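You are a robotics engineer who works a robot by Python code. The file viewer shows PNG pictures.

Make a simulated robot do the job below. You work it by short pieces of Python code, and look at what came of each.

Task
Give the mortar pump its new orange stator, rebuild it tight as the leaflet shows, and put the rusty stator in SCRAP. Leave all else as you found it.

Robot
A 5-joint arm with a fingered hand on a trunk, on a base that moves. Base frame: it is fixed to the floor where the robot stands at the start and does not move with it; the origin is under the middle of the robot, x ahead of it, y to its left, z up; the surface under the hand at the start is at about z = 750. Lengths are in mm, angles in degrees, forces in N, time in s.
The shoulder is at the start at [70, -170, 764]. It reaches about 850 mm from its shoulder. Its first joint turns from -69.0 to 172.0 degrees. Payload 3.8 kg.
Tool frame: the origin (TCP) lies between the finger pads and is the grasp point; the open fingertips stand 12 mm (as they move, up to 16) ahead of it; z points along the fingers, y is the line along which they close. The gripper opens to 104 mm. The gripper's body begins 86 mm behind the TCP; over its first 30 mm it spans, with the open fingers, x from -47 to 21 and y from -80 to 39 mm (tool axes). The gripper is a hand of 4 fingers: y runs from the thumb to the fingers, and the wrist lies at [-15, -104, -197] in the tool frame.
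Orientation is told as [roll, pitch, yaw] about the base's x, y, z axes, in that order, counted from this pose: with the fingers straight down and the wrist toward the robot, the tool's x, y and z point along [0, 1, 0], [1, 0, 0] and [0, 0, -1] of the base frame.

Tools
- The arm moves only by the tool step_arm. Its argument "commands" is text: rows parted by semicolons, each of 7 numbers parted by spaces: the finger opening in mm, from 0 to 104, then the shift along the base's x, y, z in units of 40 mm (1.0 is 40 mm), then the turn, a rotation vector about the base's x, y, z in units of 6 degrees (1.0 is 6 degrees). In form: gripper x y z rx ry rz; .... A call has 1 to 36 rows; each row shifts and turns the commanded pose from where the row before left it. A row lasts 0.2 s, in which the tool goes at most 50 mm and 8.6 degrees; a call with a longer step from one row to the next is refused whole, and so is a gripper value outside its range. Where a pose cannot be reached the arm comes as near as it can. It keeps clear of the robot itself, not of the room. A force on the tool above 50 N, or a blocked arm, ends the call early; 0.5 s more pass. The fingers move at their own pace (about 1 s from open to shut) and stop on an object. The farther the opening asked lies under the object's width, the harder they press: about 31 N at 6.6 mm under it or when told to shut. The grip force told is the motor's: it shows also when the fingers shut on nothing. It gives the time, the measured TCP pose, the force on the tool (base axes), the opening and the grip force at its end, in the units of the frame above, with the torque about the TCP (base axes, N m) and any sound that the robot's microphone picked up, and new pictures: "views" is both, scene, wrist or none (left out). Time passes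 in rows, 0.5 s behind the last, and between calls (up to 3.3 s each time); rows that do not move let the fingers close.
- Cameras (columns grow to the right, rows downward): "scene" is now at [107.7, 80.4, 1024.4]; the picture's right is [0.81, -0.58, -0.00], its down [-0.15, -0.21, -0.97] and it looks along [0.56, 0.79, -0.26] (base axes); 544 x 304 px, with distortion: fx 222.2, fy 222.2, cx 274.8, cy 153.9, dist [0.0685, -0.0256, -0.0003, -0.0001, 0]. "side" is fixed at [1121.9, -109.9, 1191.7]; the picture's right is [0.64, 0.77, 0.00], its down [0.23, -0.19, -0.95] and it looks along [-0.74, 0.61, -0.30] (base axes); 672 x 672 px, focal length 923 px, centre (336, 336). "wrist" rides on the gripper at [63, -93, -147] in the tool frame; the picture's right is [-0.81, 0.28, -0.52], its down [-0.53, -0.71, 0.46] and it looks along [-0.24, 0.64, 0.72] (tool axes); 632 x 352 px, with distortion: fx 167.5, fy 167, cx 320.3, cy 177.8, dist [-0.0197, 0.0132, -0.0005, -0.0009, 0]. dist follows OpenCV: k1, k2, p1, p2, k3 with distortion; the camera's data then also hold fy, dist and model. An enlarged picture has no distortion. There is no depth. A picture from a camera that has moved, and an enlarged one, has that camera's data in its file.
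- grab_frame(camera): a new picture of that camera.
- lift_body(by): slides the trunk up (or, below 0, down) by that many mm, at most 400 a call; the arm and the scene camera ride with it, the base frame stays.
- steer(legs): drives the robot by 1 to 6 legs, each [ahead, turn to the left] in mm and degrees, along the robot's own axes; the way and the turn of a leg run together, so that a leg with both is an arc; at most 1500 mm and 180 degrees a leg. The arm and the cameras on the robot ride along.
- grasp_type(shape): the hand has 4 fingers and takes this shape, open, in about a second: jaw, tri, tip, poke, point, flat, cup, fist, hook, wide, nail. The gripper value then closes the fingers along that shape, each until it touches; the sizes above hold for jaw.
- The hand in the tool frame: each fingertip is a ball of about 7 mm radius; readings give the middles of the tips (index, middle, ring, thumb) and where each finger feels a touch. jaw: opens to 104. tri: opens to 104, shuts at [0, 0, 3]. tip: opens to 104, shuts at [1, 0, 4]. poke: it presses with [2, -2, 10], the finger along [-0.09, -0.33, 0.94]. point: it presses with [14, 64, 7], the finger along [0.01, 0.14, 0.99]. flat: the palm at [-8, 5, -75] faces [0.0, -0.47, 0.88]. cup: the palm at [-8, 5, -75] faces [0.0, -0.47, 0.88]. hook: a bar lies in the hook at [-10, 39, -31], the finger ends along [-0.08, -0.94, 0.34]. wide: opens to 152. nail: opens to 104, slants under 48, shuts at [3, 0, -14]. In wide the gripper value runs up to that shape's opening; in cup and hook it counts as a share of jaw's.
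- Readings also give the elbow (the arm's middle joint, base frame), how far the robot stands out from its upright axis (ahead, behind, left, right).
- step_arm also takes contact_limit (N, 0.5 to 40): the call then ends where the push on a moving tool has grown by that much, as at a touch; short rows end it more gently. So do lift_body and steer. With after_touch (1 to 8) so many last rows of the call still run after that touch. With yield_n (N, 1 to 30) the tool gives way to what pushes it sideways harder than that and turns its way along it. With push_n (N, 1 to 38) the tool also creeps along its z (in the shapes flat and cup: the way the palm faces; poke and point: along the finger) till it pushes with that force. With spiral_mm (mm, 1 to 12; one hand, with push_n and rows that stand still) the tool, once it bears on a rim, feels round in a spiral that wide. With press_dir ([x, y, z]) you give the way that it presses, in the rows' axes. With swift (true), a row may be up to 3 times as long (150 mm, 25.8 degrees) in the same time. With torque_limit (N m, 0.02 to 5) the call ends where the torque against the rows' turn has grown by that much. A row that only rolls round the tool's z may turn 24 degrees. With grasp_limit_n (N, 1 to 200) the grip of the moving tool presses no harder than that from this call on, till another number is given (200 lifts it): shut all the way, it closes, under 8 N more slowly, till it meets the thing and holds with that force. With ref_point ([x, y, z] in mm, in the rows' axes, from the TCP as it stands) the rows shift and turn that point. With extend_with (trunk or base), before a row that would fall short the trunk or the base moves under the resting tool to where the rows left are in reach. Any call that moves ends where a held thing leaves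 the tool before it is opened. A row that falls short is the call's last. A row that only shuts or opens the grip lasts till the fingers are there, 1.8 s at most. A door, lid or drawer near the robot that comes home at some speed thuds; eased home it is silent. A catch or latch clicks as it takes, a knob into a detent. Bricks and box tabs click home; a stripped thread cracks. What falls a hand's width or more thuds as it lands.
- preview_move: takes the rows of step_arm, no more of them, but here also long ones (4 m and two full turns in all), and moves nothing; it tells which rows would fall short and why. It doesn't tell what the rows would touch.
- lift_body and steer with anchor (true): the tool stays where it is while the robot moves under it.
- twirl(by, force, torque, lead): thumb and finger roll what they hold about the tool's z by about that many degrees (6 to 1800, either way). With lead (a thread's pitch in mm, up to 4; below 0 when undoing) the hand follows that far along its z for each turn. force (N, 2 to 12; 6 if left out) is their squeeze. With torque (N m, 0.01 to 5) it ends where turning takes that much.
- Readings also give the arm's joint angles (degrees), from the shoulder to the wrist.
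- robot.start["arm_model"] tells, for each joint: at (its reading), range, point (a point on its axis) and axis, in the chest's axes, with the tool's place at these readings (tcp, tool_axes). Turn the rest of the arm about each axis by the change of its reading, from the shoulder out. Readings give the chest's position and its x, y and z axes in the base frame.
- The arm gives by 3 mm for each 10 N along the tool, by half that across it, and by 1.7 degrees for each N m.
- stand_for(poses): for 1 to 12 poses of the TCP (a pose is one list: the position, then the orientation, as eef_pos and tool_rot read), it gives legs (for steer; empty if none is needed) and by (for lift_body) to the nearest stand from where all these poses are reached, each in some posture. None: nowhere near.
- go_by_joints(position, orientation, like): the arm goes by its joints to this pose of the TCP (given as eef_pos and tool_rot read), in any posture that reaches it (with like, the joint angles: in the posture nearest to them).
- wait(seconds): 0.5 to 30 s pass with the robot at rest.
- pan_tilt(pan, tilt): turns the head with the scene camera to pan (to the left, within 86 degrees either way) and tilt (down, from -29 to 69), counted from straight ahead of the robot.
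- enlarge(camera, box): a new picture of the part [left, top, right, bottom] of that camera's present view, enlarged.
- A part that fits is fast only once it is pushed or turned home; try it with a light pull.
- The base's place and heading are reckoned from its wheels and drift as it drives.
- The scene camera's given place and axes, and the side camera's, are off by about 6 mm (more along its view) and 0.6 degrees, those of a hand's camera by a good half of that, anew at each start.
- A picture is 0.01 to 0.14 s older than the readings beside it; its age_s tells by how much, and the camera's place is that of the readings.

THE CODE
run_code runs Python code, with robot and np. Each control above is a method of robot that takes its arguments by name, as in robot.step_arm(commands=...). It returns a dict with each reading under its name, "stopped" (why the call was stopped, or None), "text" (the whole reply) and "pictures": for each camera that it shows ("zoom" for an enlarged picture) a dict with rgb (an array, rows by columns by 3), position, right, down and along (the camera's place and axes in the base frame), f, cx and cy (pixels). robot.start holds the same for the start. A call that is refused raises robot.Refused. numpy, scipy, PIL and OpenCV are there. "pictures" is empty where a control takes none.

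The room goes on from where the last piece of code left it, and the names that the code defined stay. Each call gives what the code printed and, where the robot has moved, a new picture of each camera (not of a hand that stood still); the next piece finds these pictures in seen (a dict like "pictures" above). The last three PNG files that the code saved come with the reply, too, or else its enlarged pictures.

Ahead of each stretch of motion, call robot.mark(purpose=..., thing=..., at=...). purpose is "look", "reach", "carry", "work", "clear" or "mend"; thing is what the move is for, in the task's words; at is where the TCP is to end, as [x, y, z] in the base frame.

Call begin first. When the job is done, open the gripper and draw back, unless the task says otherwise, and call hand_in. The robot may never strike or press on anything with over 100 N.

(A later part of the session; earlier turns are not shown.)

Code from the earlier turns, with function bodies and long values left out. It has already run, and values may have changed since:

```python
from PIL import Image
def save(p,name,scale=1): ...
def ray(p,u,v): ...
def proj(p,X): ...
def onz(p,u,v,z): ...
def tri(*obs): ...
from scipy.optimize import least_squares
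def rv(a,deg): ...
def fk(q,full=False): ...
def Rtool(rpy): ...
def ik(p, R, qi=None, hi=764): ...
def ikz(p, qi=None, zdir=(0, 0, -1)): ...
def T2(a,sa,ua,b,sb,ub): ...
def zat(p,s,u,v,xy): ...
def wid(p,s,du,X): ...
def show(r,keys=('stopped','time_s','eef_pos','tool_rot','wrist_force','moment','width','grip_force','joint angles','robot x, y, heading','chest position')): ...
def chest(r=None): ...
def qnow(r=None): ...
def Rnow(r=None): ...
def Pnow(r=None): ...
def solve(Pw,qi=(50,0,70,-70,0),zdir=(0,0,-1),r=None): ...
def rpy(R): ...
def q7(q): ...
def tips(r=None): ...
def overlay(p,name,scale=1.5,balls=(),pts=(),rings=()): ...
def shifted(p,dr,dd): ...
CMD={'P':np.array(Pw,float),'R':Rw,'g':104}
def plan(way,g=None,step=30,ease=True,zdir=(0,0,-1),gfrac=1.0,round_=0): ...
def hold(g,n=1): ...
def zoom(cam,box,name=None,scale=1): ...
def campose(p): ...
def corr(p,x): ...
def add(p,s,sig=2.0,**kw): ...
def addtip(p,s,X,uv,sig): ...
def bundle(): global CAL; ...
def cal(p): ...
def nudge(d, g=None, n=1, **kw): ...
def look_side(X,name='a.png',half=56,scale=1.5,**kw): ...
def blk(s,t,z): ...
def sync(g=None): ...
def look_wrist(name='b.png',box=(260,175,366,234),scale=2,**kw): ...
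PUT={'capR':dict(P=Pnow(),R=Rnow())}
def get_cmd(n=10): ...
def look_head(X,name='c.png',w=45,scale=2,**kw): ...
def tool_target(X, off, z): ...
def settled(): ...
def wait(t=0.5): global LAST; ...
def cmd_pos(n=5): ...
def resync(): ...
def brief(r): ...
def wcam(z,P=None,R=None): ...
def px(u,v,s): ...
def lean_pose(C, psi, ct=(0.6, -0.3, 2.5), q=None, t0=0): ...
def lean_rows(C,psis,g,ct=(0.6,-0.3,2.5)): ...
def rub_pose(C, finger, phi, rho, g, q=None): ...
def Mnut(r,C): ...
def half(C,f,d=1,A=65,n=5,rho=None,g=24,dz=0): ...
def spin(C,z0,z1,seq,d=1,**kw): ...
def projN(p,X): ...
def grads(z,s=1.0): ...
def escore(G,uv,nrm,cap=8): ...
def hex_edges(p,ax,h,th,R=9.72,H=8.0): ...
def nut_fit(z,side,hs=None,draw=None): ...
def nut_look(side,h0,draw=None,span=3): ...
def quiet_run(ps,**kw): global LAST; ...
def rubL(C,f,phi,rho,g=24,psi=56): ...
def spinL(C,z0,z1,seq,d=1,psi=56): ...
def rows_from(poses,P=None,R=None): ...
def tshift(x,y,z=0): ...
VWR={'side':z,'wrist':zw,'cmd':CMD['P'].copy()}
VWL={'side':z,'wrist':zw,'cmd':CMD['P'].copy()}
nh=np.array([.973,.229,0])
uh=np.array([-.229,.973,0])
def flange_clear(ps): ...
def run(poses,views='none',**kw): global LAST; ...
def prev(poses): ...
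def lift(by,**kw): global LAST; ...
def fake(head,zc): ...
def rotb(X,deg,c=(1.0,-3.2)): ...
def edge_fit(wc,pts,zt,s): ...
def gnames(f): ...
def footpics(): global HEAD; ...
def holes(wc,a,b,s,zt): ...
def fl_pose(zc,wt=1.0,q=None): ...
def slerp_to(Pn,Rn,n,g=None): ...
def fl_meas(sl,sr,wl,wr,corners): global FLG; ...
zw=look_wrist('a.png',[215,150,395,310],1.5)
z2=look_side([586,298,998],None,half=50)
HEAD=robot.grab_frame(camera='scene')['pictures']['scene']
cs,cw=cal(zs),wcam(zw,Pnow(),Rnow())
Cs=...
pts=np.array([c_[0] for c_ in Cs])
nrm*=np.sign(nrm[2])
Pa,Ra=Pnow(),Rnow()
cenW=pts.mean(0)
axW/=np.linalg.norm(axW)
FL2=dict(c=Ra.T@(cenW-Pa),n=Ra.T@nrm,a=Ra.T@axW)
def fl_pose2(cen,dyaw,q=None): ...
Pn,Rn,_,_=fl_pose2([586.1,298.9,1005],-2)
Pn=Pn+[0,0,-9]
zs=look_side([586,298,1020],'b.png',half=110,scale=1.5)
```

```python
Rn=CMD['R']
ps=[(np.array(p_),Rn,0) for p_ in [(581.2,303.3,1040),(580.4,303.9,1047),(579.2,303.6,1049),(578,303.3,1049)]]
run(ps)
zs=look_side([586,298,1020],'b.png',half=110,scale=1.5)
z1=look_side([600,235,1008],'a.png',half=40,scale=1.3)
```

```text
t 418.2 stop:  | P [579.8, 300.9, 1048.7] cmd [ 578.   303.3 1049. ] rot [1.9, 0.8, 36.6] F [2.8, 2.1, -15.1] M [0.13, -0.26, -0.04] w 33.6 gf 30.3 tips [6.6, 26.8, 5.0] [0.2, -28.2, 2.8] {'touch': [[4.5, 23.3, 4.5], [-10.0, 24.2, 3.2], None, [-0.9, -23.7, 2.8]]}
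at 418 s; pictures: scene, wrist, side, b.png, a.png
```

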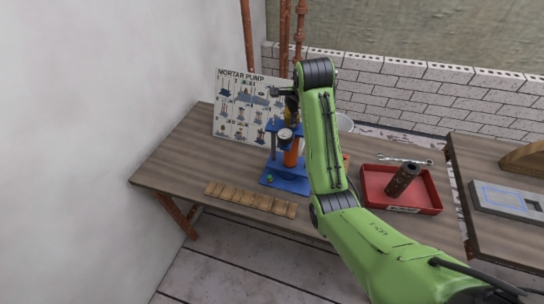

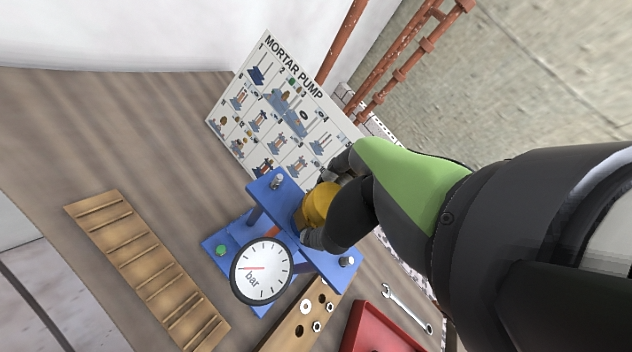

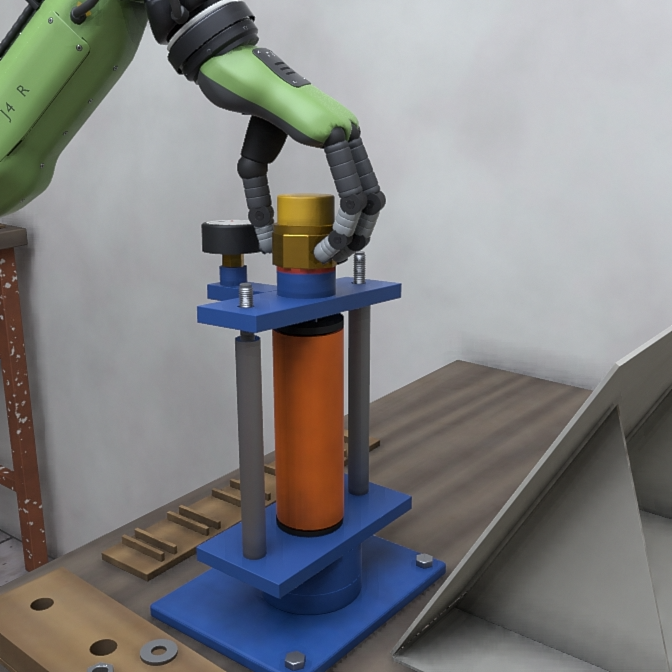

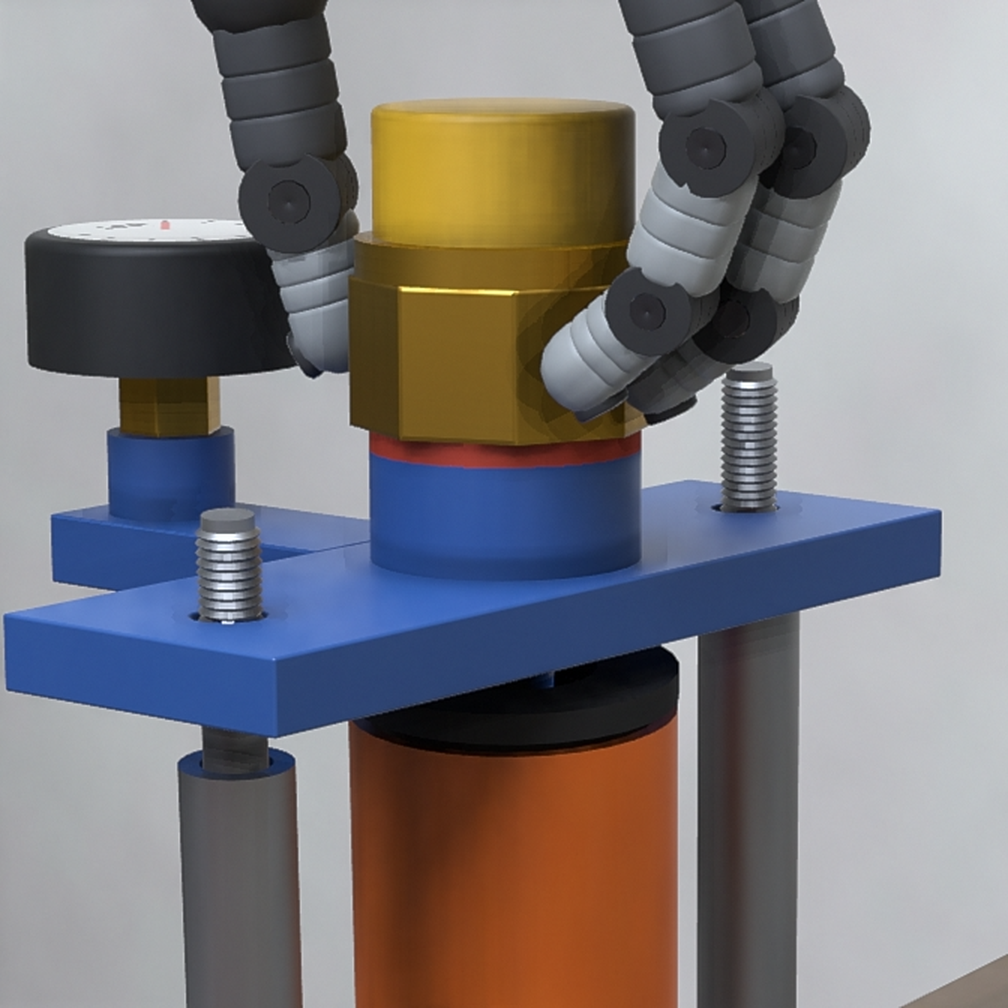

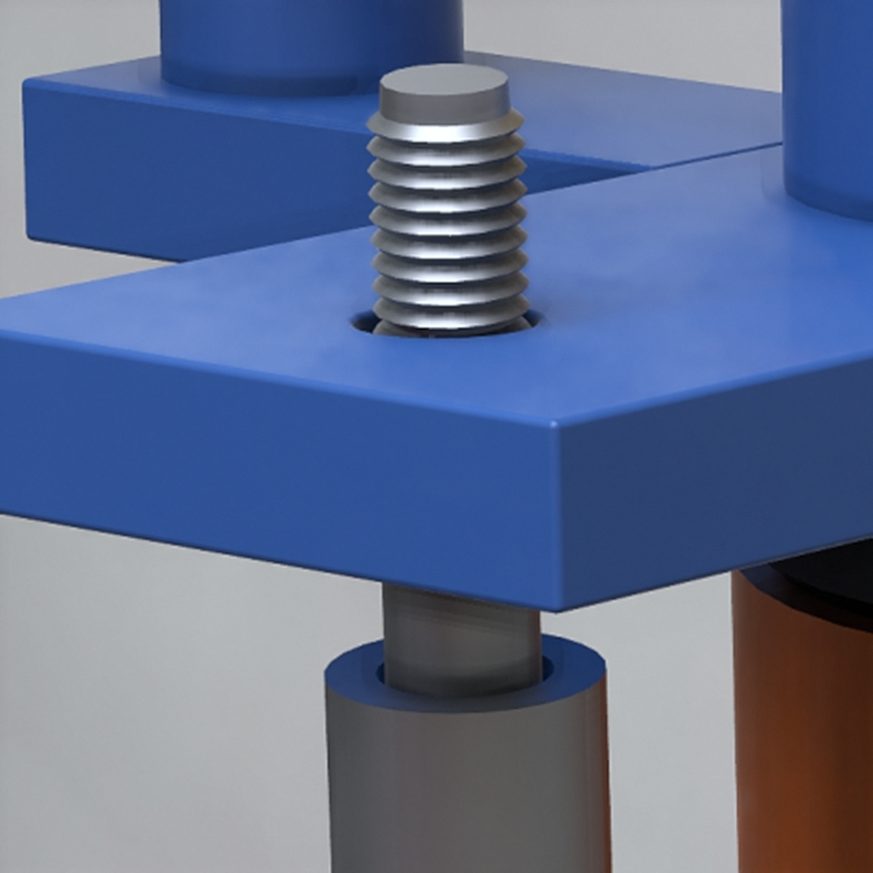

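```python
Pn=np.array([582.3,301.0,1033.5])
r=run(slerp_to(Pn,CMD['R'],7),contact_limit=20)
zs=look_side([586,298,1020],'b.png',half=110,scale=1.5)
z1=look_side([600,235,1008],'a.png',half=40,scale=1.3)
```

```text
t 419.9 stop:  | P [582.6, 300.0, 1042.2] cmd [ 582.3  301.  1033.5] rot [1.9, 0.4, 36.3] F [1.8, -1.7, 0.4] M [0.03, 0.0, 0.01] w 33.5 gf 30.7 tips [6.0, 26.9, 4.1] [0.2, -28.2, 2.8] {'touch': [[5.1, 23.1, 3.9], [-10.3, 24.1, 3.9], None, [-0.6, -24.0, 3.4]]}
at 420 s; pictures: scene, wrist, side, b.png, a.png
```

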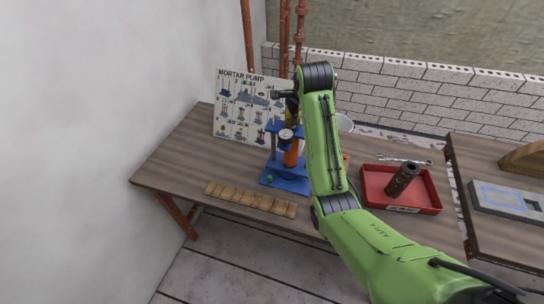

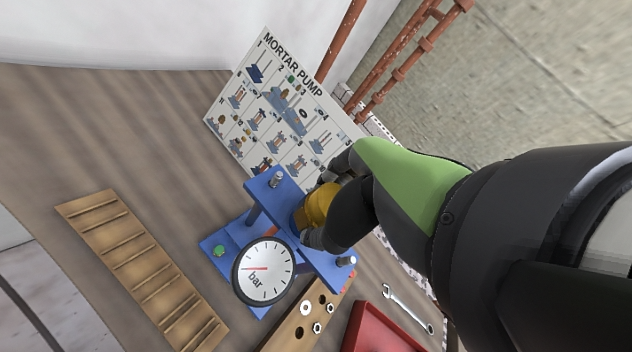

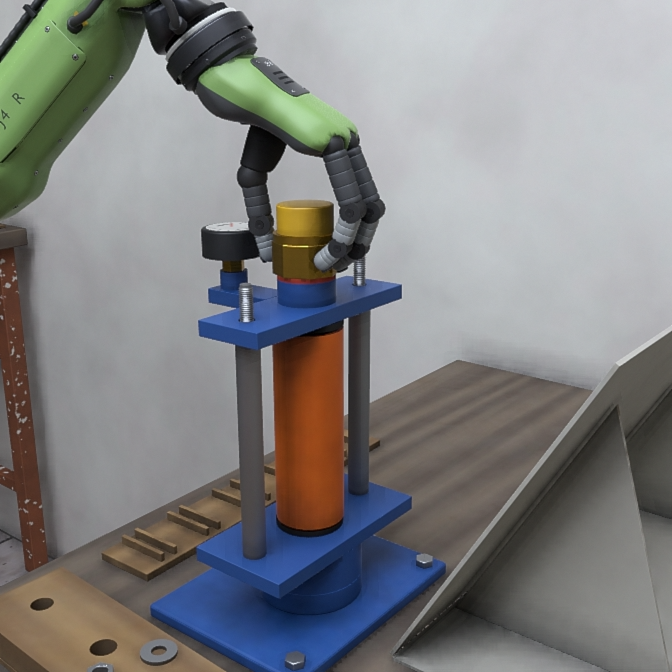

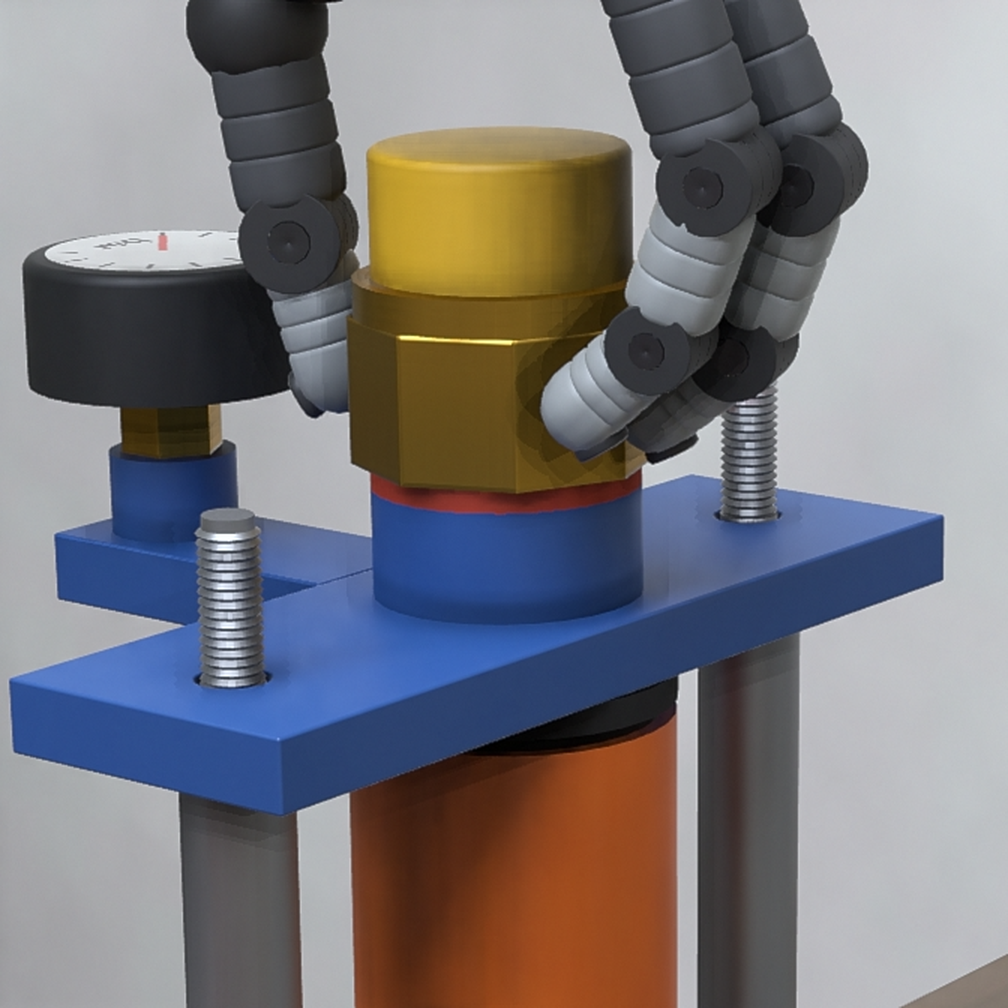

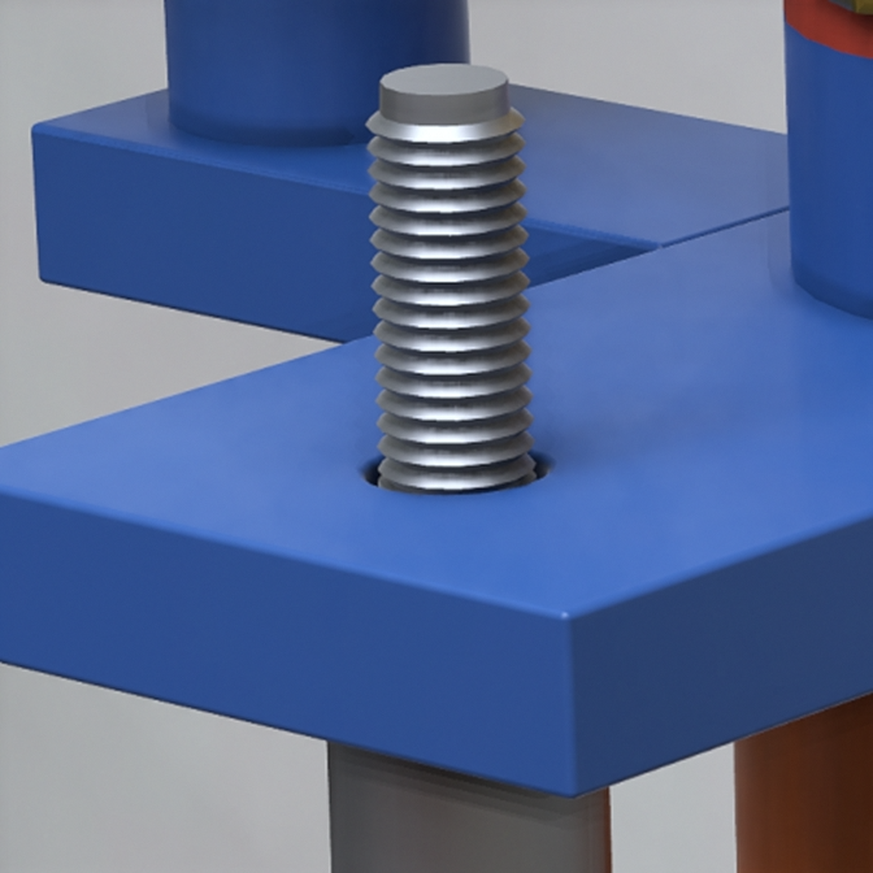

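```python
robot.mark(purpose='clear',thing='flange',at=[615,255,1078])
ps=[(np.array([582.6,300.5,1038.]),CMD['R'],50)]
run(ps); run(hold(64,1))
W=PUT['wR']['cmd']; print(W)
ps=plan([[583,299.5,1075],[615,255,1080],[622,188,1045],[W[0],W[1],930],[W[0],W[1],825]],g=64,step=38,round_=25)
for p in ps: print(p[0],end=' ')
print()
if prev(ps):
    robot.mark(purpose='reach',thing='washer',at=[float(v) for v in W])
    run(ps)
    r=robot.grasp_type(shape='nail'); LAST=r; CMD['g']=104; brief(r)
    zs=look_side([586,298,1020],'b.png',half=110,scale=1.5)
    zw=look_wrist('a.png',[245,175,351,264],1.5)
    save(PUT['wR']['view'],'c.png',1.5)
```

```text
t 421.4 stop:  | P [581.9, 300.3, 1036.3] cmd [ 582.6  300.5 1038. ] rot [1.6, 0.4, 36.3] F [-0.6, -0.3, -0.4] M [0.01, 0.02, 0.0] w 50.8 gf 0.1 tips [6.1, 32.7, 3.9] [-0.1, -33.6, 2.3] {}
t 422.7 stop:  | P [582.4, 300.1, 1036.7] cmd [ 582.6  300.5 1038. ] rot [1.6, 0.4, 36.3] F [0.8, 1.0, -0.1] M [0.0, 0.02, 0.01] w 62.6 gf 0.1 tips [5.4, 38.7, 3.5] [0.3, -39.0, 3.6] {'mean force': [-0.03, -0.09, -0.06]}
[613.1 142.1 773.5]
[ 582.7  300.2 1048.8] [ 583.3  299.3 1062.8] [ 591.2  288.1 1075.9] [ 606.6  265.4 1077.9] [ 617.2  233.8 1068.9] [ 620.7  198.4 1048.8] [ 619.5  174.8 1012. ] [616.3 158.4 970.9] [613.7 145.  932.3] [613.1 142.1 897.5] [613.1 142.1 870. ] [613.1 142.1 849.9] [613.1 142.1 835.8] [613.1 142.1 825. ] 
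every row is in reach
t 426.0 stop:  | P [613.0, 140.9, 826.6] cmd [613.1 142.1 825. ] rot [-0.2, 0.0, 15.6] F [-0.3, 0.2, 0.9] M [0.0, 0.03, -0.01] w 62.7 gf 0.1 tips [5.4, 38.7, 3.5] [0.3, -39.0, 3.6] {}
t 426.9 stop:  | P [612.9, 140.7, 826.4] cmd [613.1 142.1 825. ] rot [-0.2, 0.0, 15.6] F [-0.6, -0.6, -0.2] M [-0.01, 0.02, -0.02] w 98.5 gf 0.1 tips [1.0, 57.9, 1.9] [0.1, -59.1, 2.4] {}
at 427 s; pictures: scene, wrist, side, b.png, a.png, c.png
```

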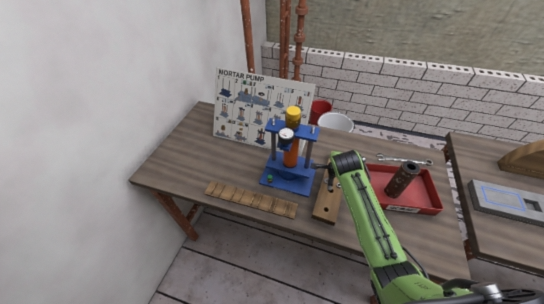

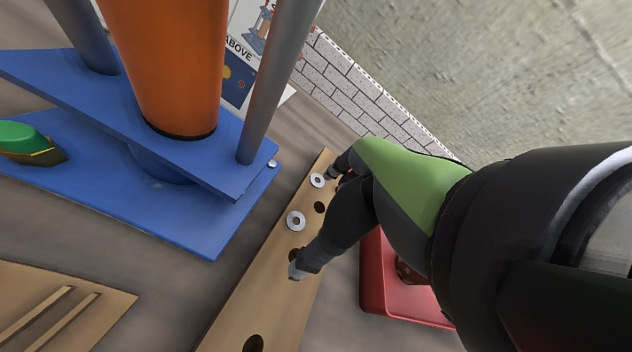

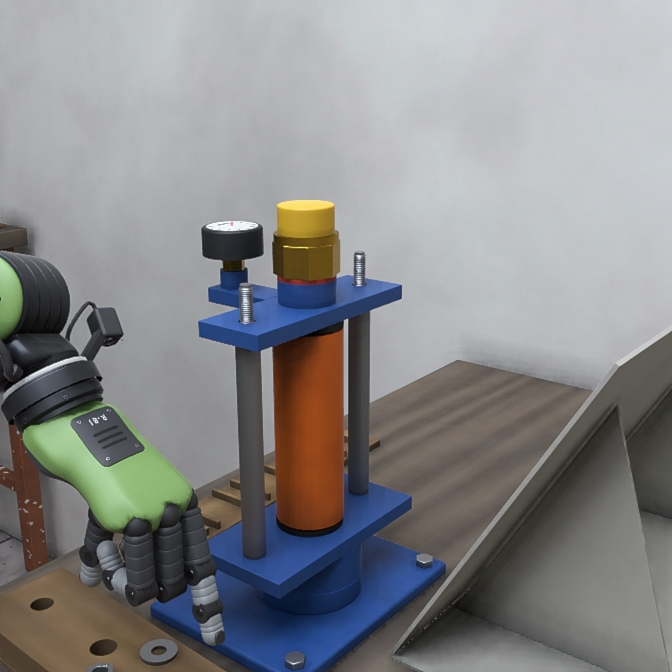

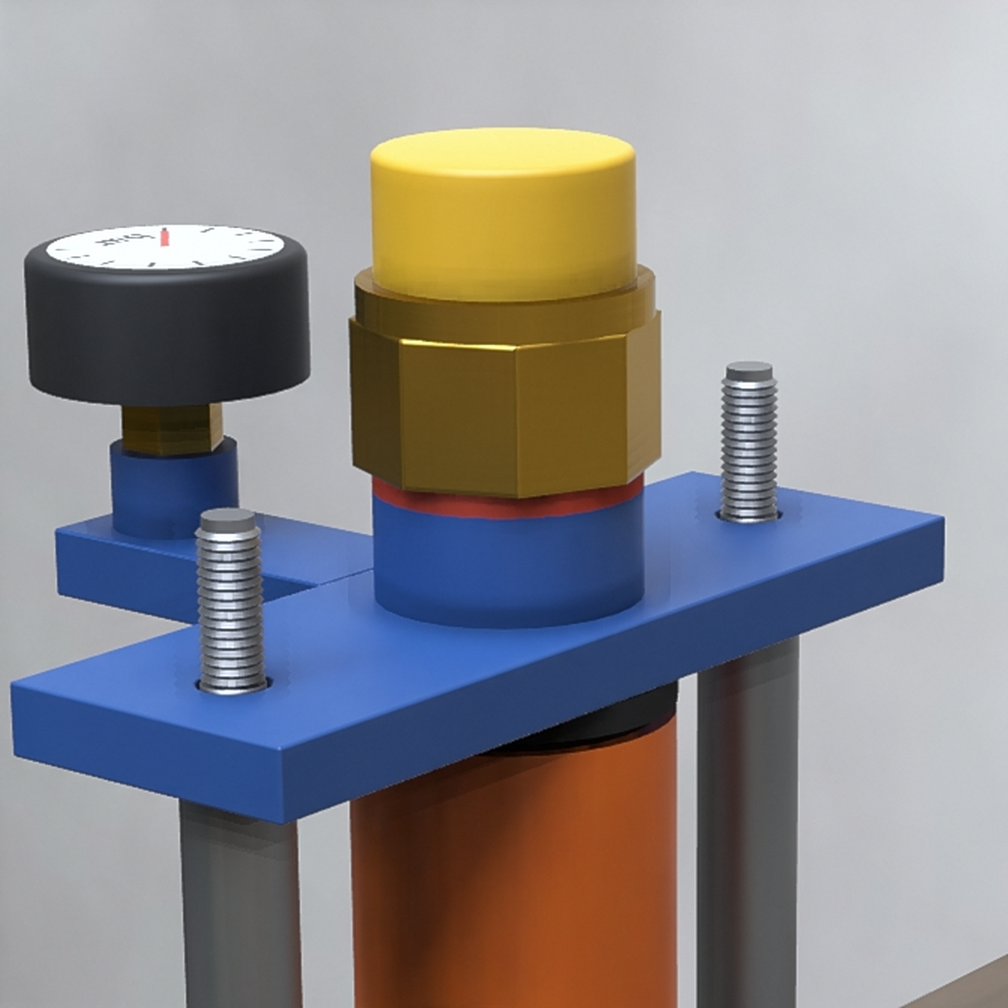

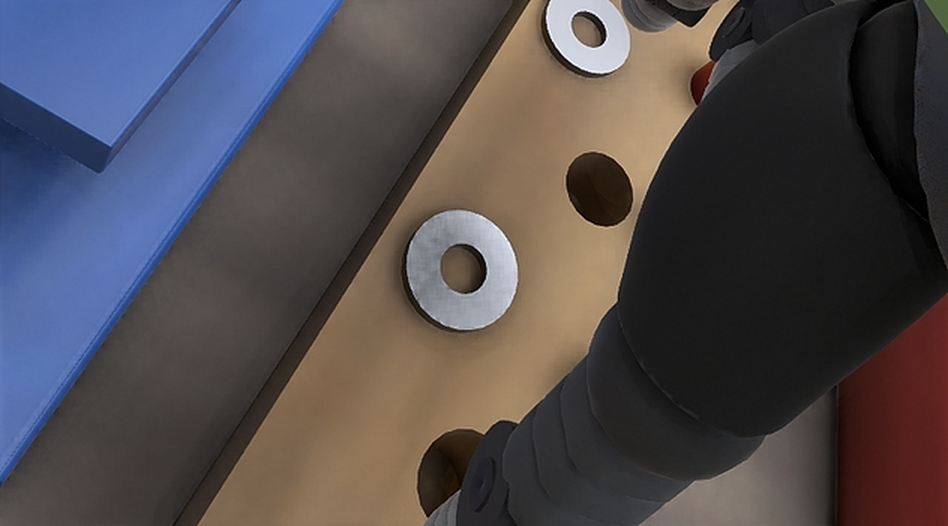

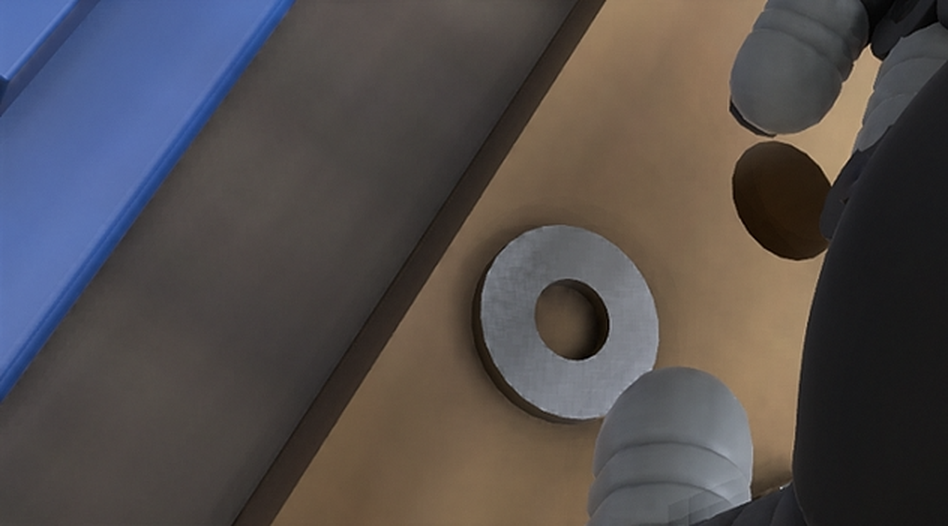

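```python
wc=wcam(zw)
for zt in (39,41,43): print(zt,edge_fit(wc,[(406,268),(458,209),(518,272),(468,330)],zt,1.5),onz(wc,*px(463.5,269,1.5),zt))
XW=CMD['P']+CMD['R']@onz(wc,*px(463,269,1.5),41); print(XW)
print(type(VWR), VWR.keys() if isinstance(VWR,dict) else len(VWR))
v=VWR
if isinstance(v,dict) and 'rgb' not in v:
    for k_,x_ in v.items(): print(k_, type(x_), (x_['cam'] if isinstance(x_,dict) and 'cam' in x_ else x_ if not isinstance(x_,dict) else ''))
print(PUT['wR']['view']['read']['text'])
```

```text
39 (array([ 5.9, -1.4]), np.float64(12.813175988832722)) [ 5.9 -1.7 39. ]
41 (array([ 5.4, -0.5]), np.float64(12.948145084183796)) [ 5.3 -0.8 41. ]
43 (array([4.8, 0.4]), np.float64(13.083114179534862)) [ 4.7  0.1 43. ]
[610.9 147.1 784. ]
<class 'dict'> dict_keys(['side', 'wrist', 'cmd'])
side <class 'dict'> side
wrist <class 'dict'> wrist
cmd <class 'numpy.ndarray'> [ 603.2  230.9 1029.7]
time_s: 233.1
eef_pos: [613.5, 141.4, 802.9]
tool_rot: [-0.1, -0.2, 16.4]
wrist_force: [0.0, 0.8, 0.5]
moment: [-0.01, -0.01, -0.01]
width: 34.4
grip_force: 0.1
shape: nail
fingertips: [[2.4, 23.8, -13.6], [-9.3, -4.5, -47.7], [-25.1, -7.3, -56.8], [2.1, -26.0, -15.0]]
joint angles: [10.7, 17.2, 0.0, 88.0, 0.0, -65.5, 28.6]
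elbow: [302.0, -89.2, 984.1]
joints allow a turn about the tool's z of: [0.0, 0.0]
trunk travel left (down, up): [-751.0, 189.0]
robot x, y, heading: [1.0, -3.2, 43.1]
stands out: [607.0, 272.0, 309.0, 370.0]
chest position: [-0.3, -0.6, 1299.6]
chest axes: [[0.7297, 0.6838, 0.0], [-0.6838, 0.7297, 0.0002], [0.0001, -0.0001, 1.0]]
head pan, tilt: [-12.0, 50.0]
at 427 s; pictures: none, as the robot has not moved
```

```python
overlay(wcam(VWR['wrist']),'a.png',1.5,rings=[((4,0,-10),13),((4,0,-10),5.5)])
save(VWR['side'],'b.png',1.2)
overlay(wcam(VWL['wrist']),'c.png',1.5,rings=[((4,0,-10),13),((4,0,-10),5.5)])
print(VWR['wrist']['read']['fingertips'],VWR['wrist']['read'].get('touch'),VWR['wrist']['read']['width'],VWL['cmd'],VWL['wrist']['read']['fingertips'],VWL['wrist']['read'].get('touch'))
```

```text
[[2.6, 16.2, -14.2], [-9.2, -3.2, -56.4], [-24.5, -5.1, -64.3], [3.1, -17.9, -14.4]] [[1.2, 11.7, -7.8], None, None, [0.0, -13.3, -6.5]] 17.8 [ 572.2  359.6 1029.4] [[2.8, 16.5, -13.1], [-8.8, -2.8, -57.1], [-25.2, -4.2, -63.7], [3.3, -17.3, -15.2]] [[3.3, 11.9, -6.5], None, None, [-0.1, -13.5, -7.8]]
at 427 s; pictures: a.png, b.png, c.png
```

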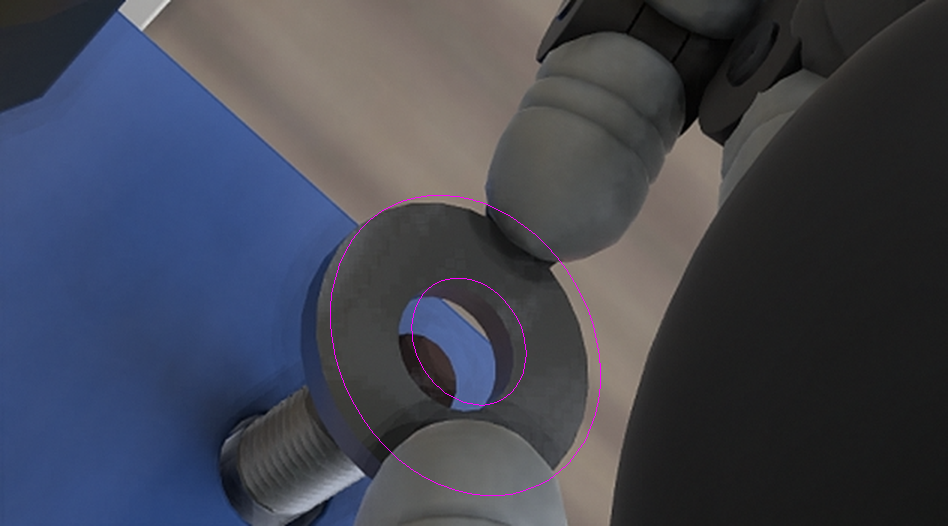

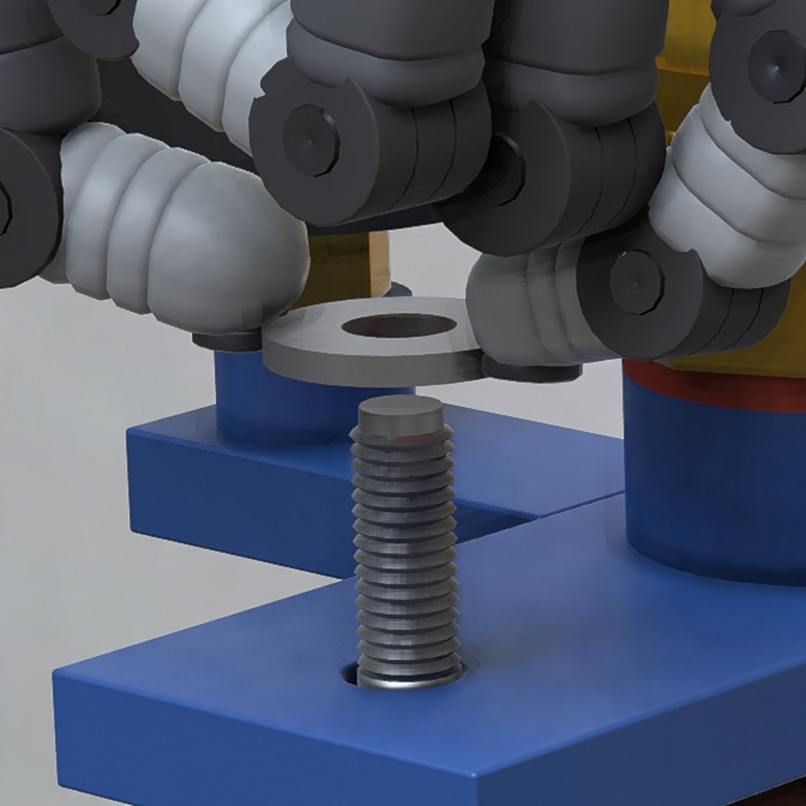

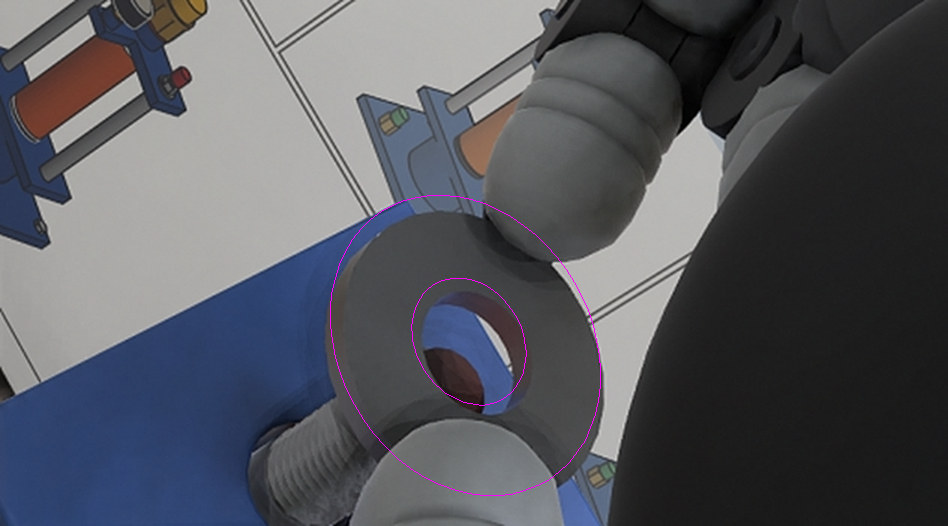

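```python
T=tool_target(XW,(3.5,-0.5),773.5); print(T)
run(plan([[T[0],T[1],800],[T[0],T[1],786]],g=36,step=12))
if LAST['width']>38: run(hold(36,1))
zw=look_wrist('a.png',[260,175,366,264],1.5)
c_=CMD['R'].T@(XW-CMD['P']); print(c_)
overlay(wcam(zw),'a.png',1.5,rings=[(c_,13),(c_,5.5)])
```

```text
[612.5 143.9 773.5]
t 428.4 stop:  | P [612.0, 142.9, 785.5] cmd [612.5 143.9 786. ] rot [0.0, 0.0, 17.6] F [-0.4, -0.8, 0.0] M [-0.01, 0.03, 0.01] w 35.4 gf 0.1 tips [2.7, 22.9, -15.4] [1.7, -23.6, -14.9] {}
[ 3.5 -0.6  2. ]
at 428 s; pictures: scene, wrist, side, a.png
```

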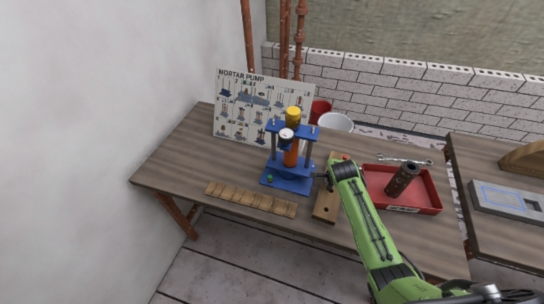

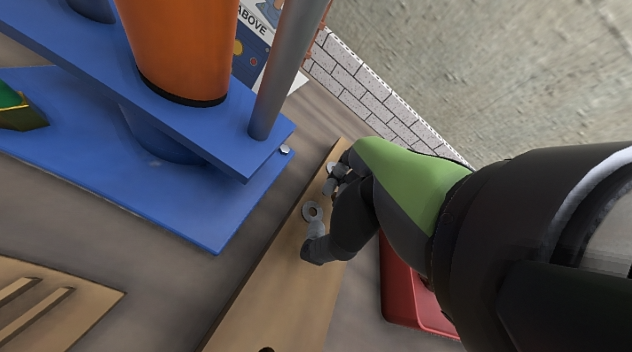

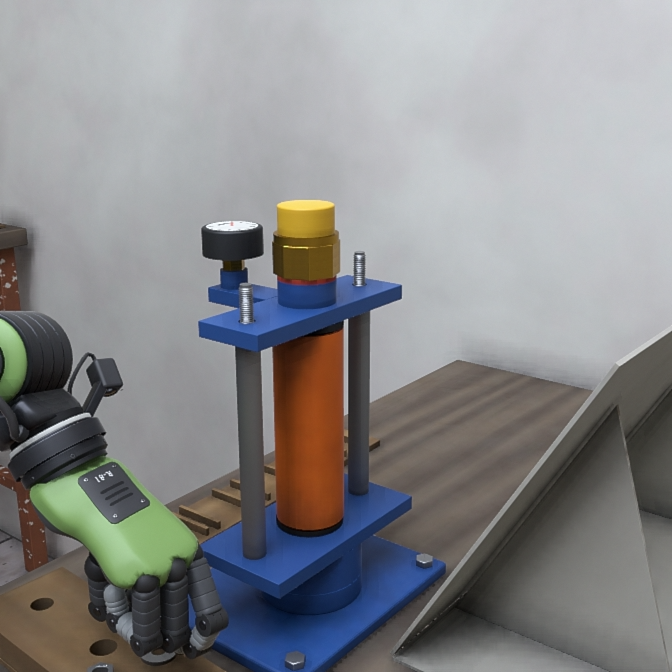

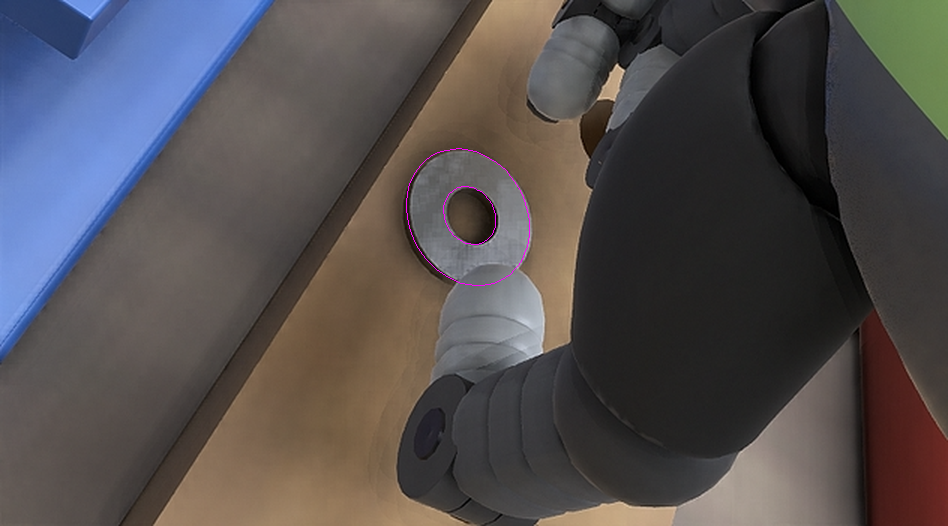

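```python
r=run(nudge([0,0,-17],n=5),contact_limit=2.5)
if r['stopped']:
    run(hold(0),grasp_limit_n=5,push_n=3)
    print(LAST['fingertips'],LAST.get('touch'))
    run(nudge([0,0,24],n=3))
    zw=look_wrist('a.png',[260,175,366,264],1.5)
    overlay(wcam(zw),'a.png',1.5,rings=[((3.5,-0.5,-10),13),((3.5,-0.5,-10),5.5)])
```

```text
t 430.0 stop: stopped in row 5: the force on the tool changed by as much as was asked; the commanded pos | P [612.3, 142.5, 773.8] cmd [612.1 143.6 773.9] rot [0.1, -0.4, 18.3] F [0.4, -1.1, 0.1] M [0.02, 0.03, -0.02] w 36.2 gf 0.1 tips [1.2, 25.5, -13.5] [1.5, -26.3, -15.3] {}
t 431.9 stop:  | P [611.6, 143.7, 775.5] cmd [611.9 143.4 772.2] rot [0.2, -0.5, 18.3] F [-1.0, -0.7, 4.4] M [-0.02, 0.0, -0.04] w 17.9 gf 4.5 tips [3.4, 16.1, -12.5] [1.6, -18.4, -14.4] {'touch': [[-0.4, 10.7, -8.0], None, None, [0.4, -13.1, -8.1]]}
[[3.4, 16.1, -12.5], [-9.5, -3.2, -53.8], [-25.5, -7.4, -60.7], [1.6, -18.4, -14.4]] [[-0.4, 10.7, -8.0], None, None, [0.4, -13.1, -8.1]]
t 433.0 stop:  | P [611.5, 142.2, 796.2] cmd [611.9 143.4 796.2] rot [0.0, -0.5, 17.4] F [0.7, -0.6, -0.4] M [0.04, 0.03, 0.01] w 17.5 gf 5.0 tips [3.4, 16.1, -12.5] [1.9, -19.4, -14.4] {'touch': [[0.4, 11.3, -6.9], None, None, [-1.3, -13.3, -7.0]]}
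at 433 s; pictures: scene, wrist, side, a.png
```

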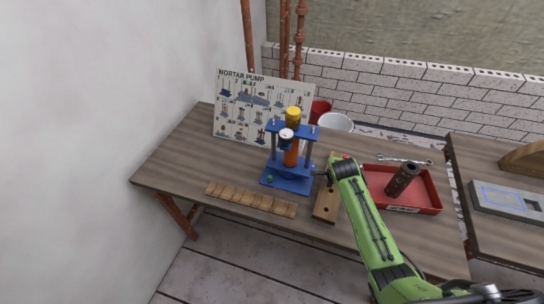

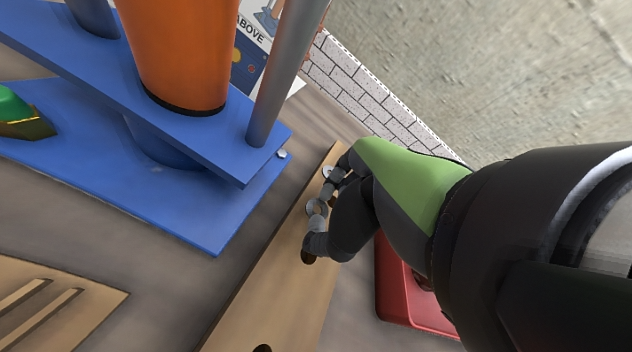

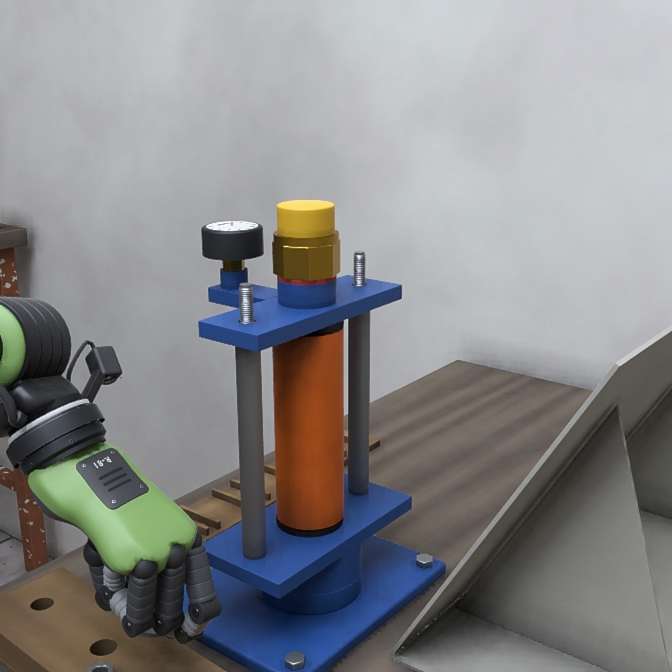

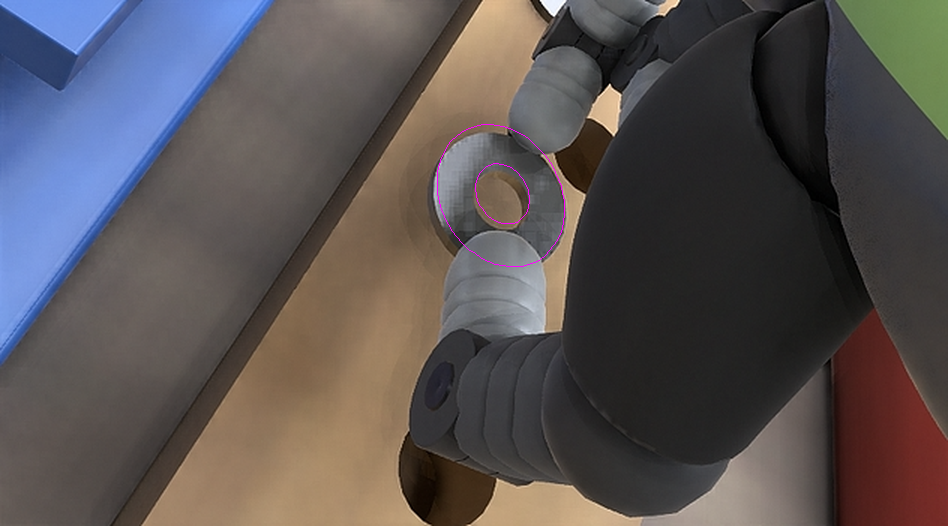

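```python
T=tool_target([600.8,235.5],(3,-1.5),1028); print(T)
ps=plan([[613,142,930],[615,170,1032],[T[0]+1,T[1]-4,1040],T],step=38,round_=30)
for p in ps: print(p[0],end=' ')
print()
if prev(ps):
    robot.mark(purpose='carry',thing='washer',at=[float(T[0]),float(T[1]),997])
    run(ps)
    zw=look_wrist('a.png',[285,185,345,235],1.5)
    zs=look_side([600,235,1030],'b.png',half=56,scale=1.2)
```

```text
[ 603.5  233.5 1028. ]
[612.  143.3 807.4] [612.1 143.1 823.8] [612.3 142.9 849. ] [612.6 142.5 883.8] [613.  143.7 925.9] [613.8 152.9 969.7] [ 614.5  164.6 1010.1] [ 611.6  188.7 1033.3] [ 607.4  213.1 1037.8] [ 604.6  228.9 1037.9] [ 603.5  233.5 1028. ] 
every row is in reach
t 435.6 stop:  | P [603.1, 232.2, 1029.0] cmd [ 603.5  233.5 1028. ] rot [-0.4, 0.5, 26.2] F [-0.6, 0.3, -0.1] M [0.01, 0.0, 0.01] w 17.4 gf 4.9 tips [3.4, 16.1, -12.5] [1.9, -19.4, -14.4] {'touch': [[0.6, 11.3, -6.8], None, None, [-1.1, -12.9, -6.9]]}
at 436 s; pictures: scene, wrist, side, a.png, b.png
```

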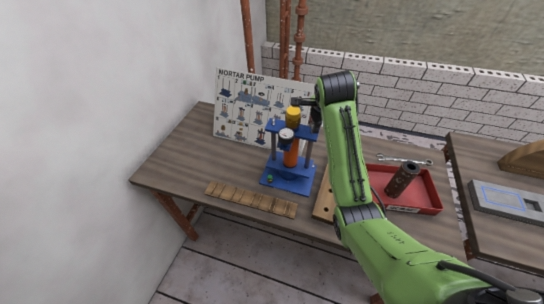

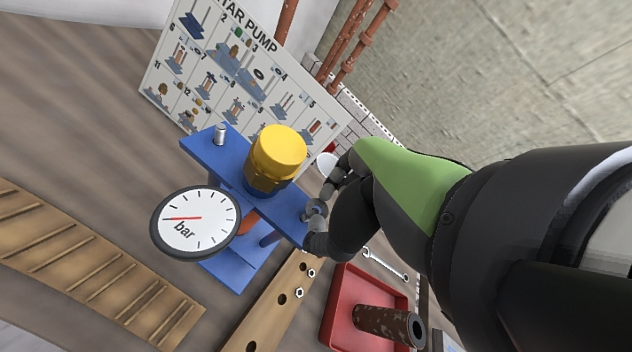

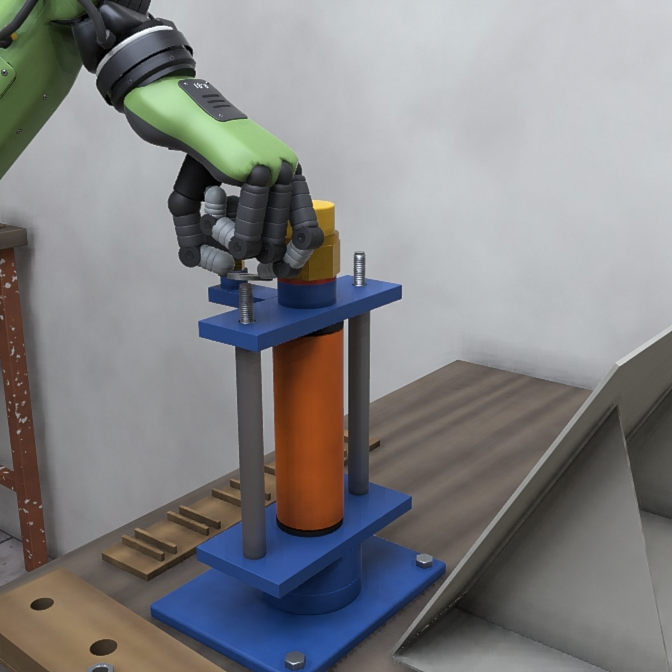

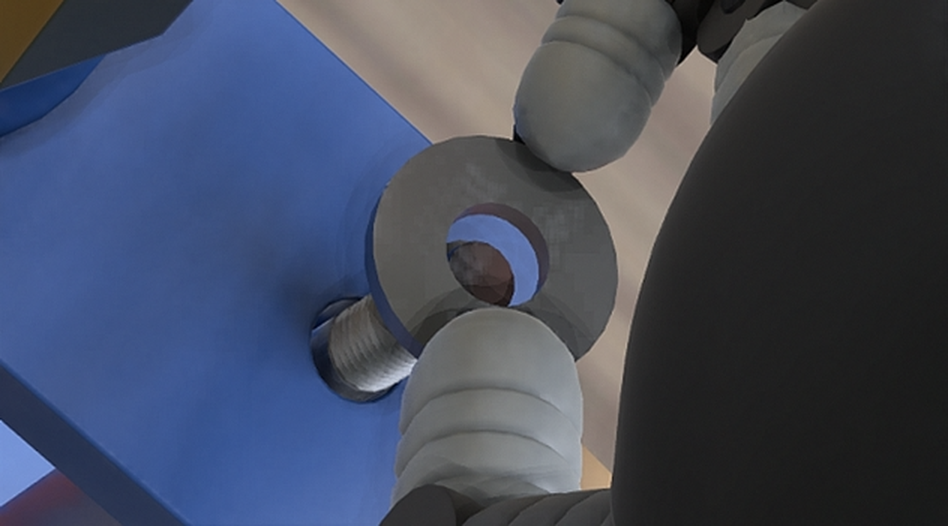

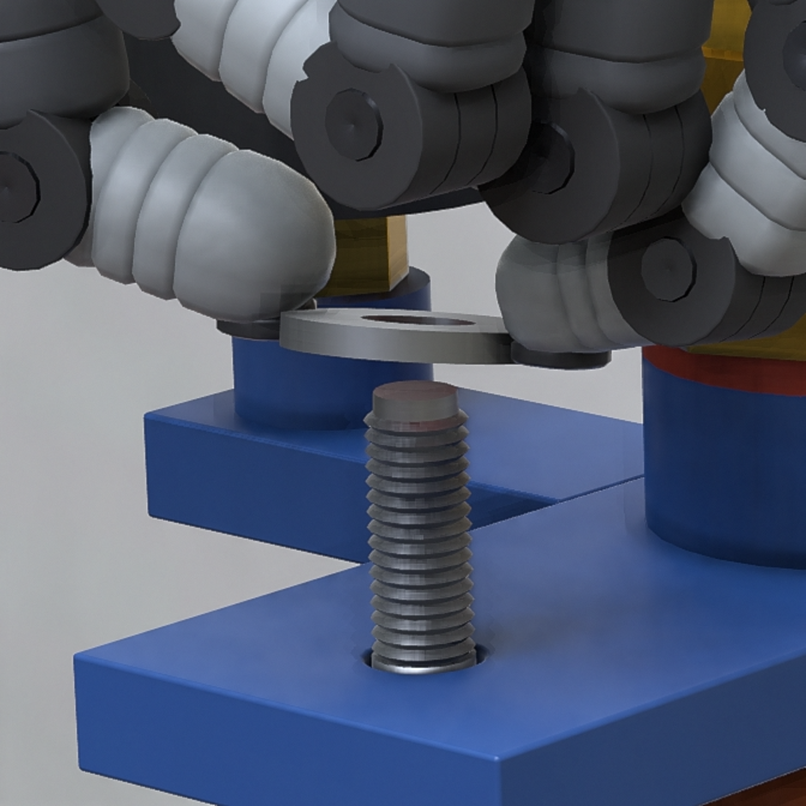

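```python
def pair(sw,ww,sr,wr):
    cs,cw=cal(zs),wcam(zw,CMD['P'],CMD['R'])
    A,e1=tri((cs,*px(*sw,1.2)),(cw,*px(*ww,1.5))); B,e2=tri((cs,*px(*sr,1.2)),(cw,*px(*wr,1.5)))
    print('part',A,e1,'rod',B,e2,'shift',B-A); return A,B
A,B=pair((418,320),(498,256),(415,392),(479,279))
cw=wcam(zw,CMD['P'],CMD['R']); print('flange hole',onz(cw,*px(360,350,1.5),1004.8))
overlay(cw,'a.png',1.5,rings=[(B,4),([B[0],B[1],1004.8],6),([B[0],B[1],1004.8],5),(A,5.5)])
```

```text
part [ 600.1  236.2 1037.9] [0.5, 0.5] rod [ 601.1  235.  1031.4] [0.4, 0.4] shift [ 1.1 -1.2 -6.5]
flange hole [ 601.   235.1 1004.8]
at 436 s; pictures: a.png
```

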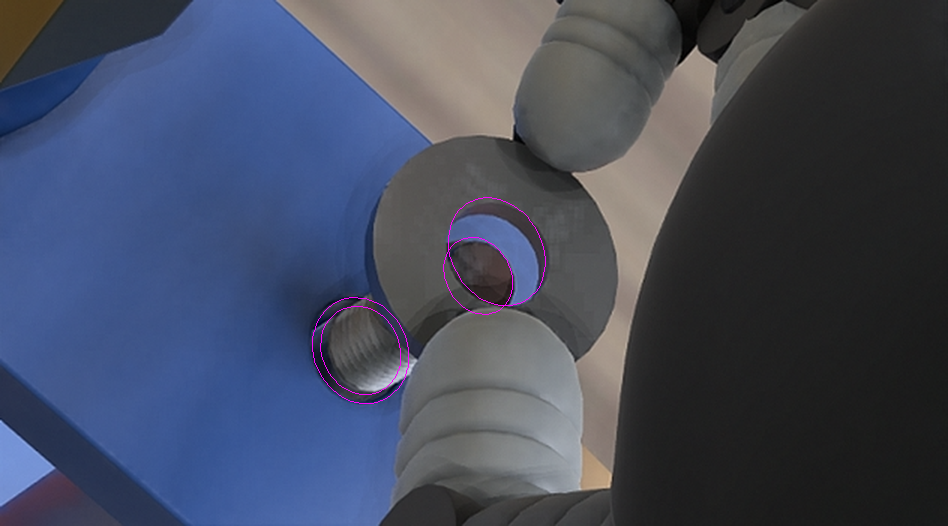

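```python
robot.mark(purpose='work',thing='washer',at=[604.4,232.5,997])
ps=nudge([0.9,-1.0,-1.5],n=2)
Pa=ps[-1][0]
for zz in np.arange(1024,993,-3.): 
    Pn=np.array([Pa[0],Pa[1],zz]); ps.append((Pn,solve(Pn,qnow())[1],0))
r=run(ps,contact_limit=2)
zw=look_wrist('a.png',[285,185,345,235],1.5)
zs=look_side([600,235,1020],'b.png',half=56,scale=1.2)
```

```text
t 438.4 stop: stopped in row 12: the force on the tool changed by as much as was asked; the commanded po | P [603.9, 232.1, 1002.8] cmd [ 604.3  232.4 1003.5] rot [-0.2, 0.6, 26.3] F [-1.0, -0.1, 0.0] M [0.02, -0.04, -0.01] w 17.5 gf 5.8 tips [3.4, 16.1, -12.5] [1.7, -18.7, -15.4] {'touch': [[0.0, 11.9, -7.0], None, None, [-0.4, -12.7, -7.0]]}
at 438 s; pictures: scene, wrist, side, a.png, b.png
```

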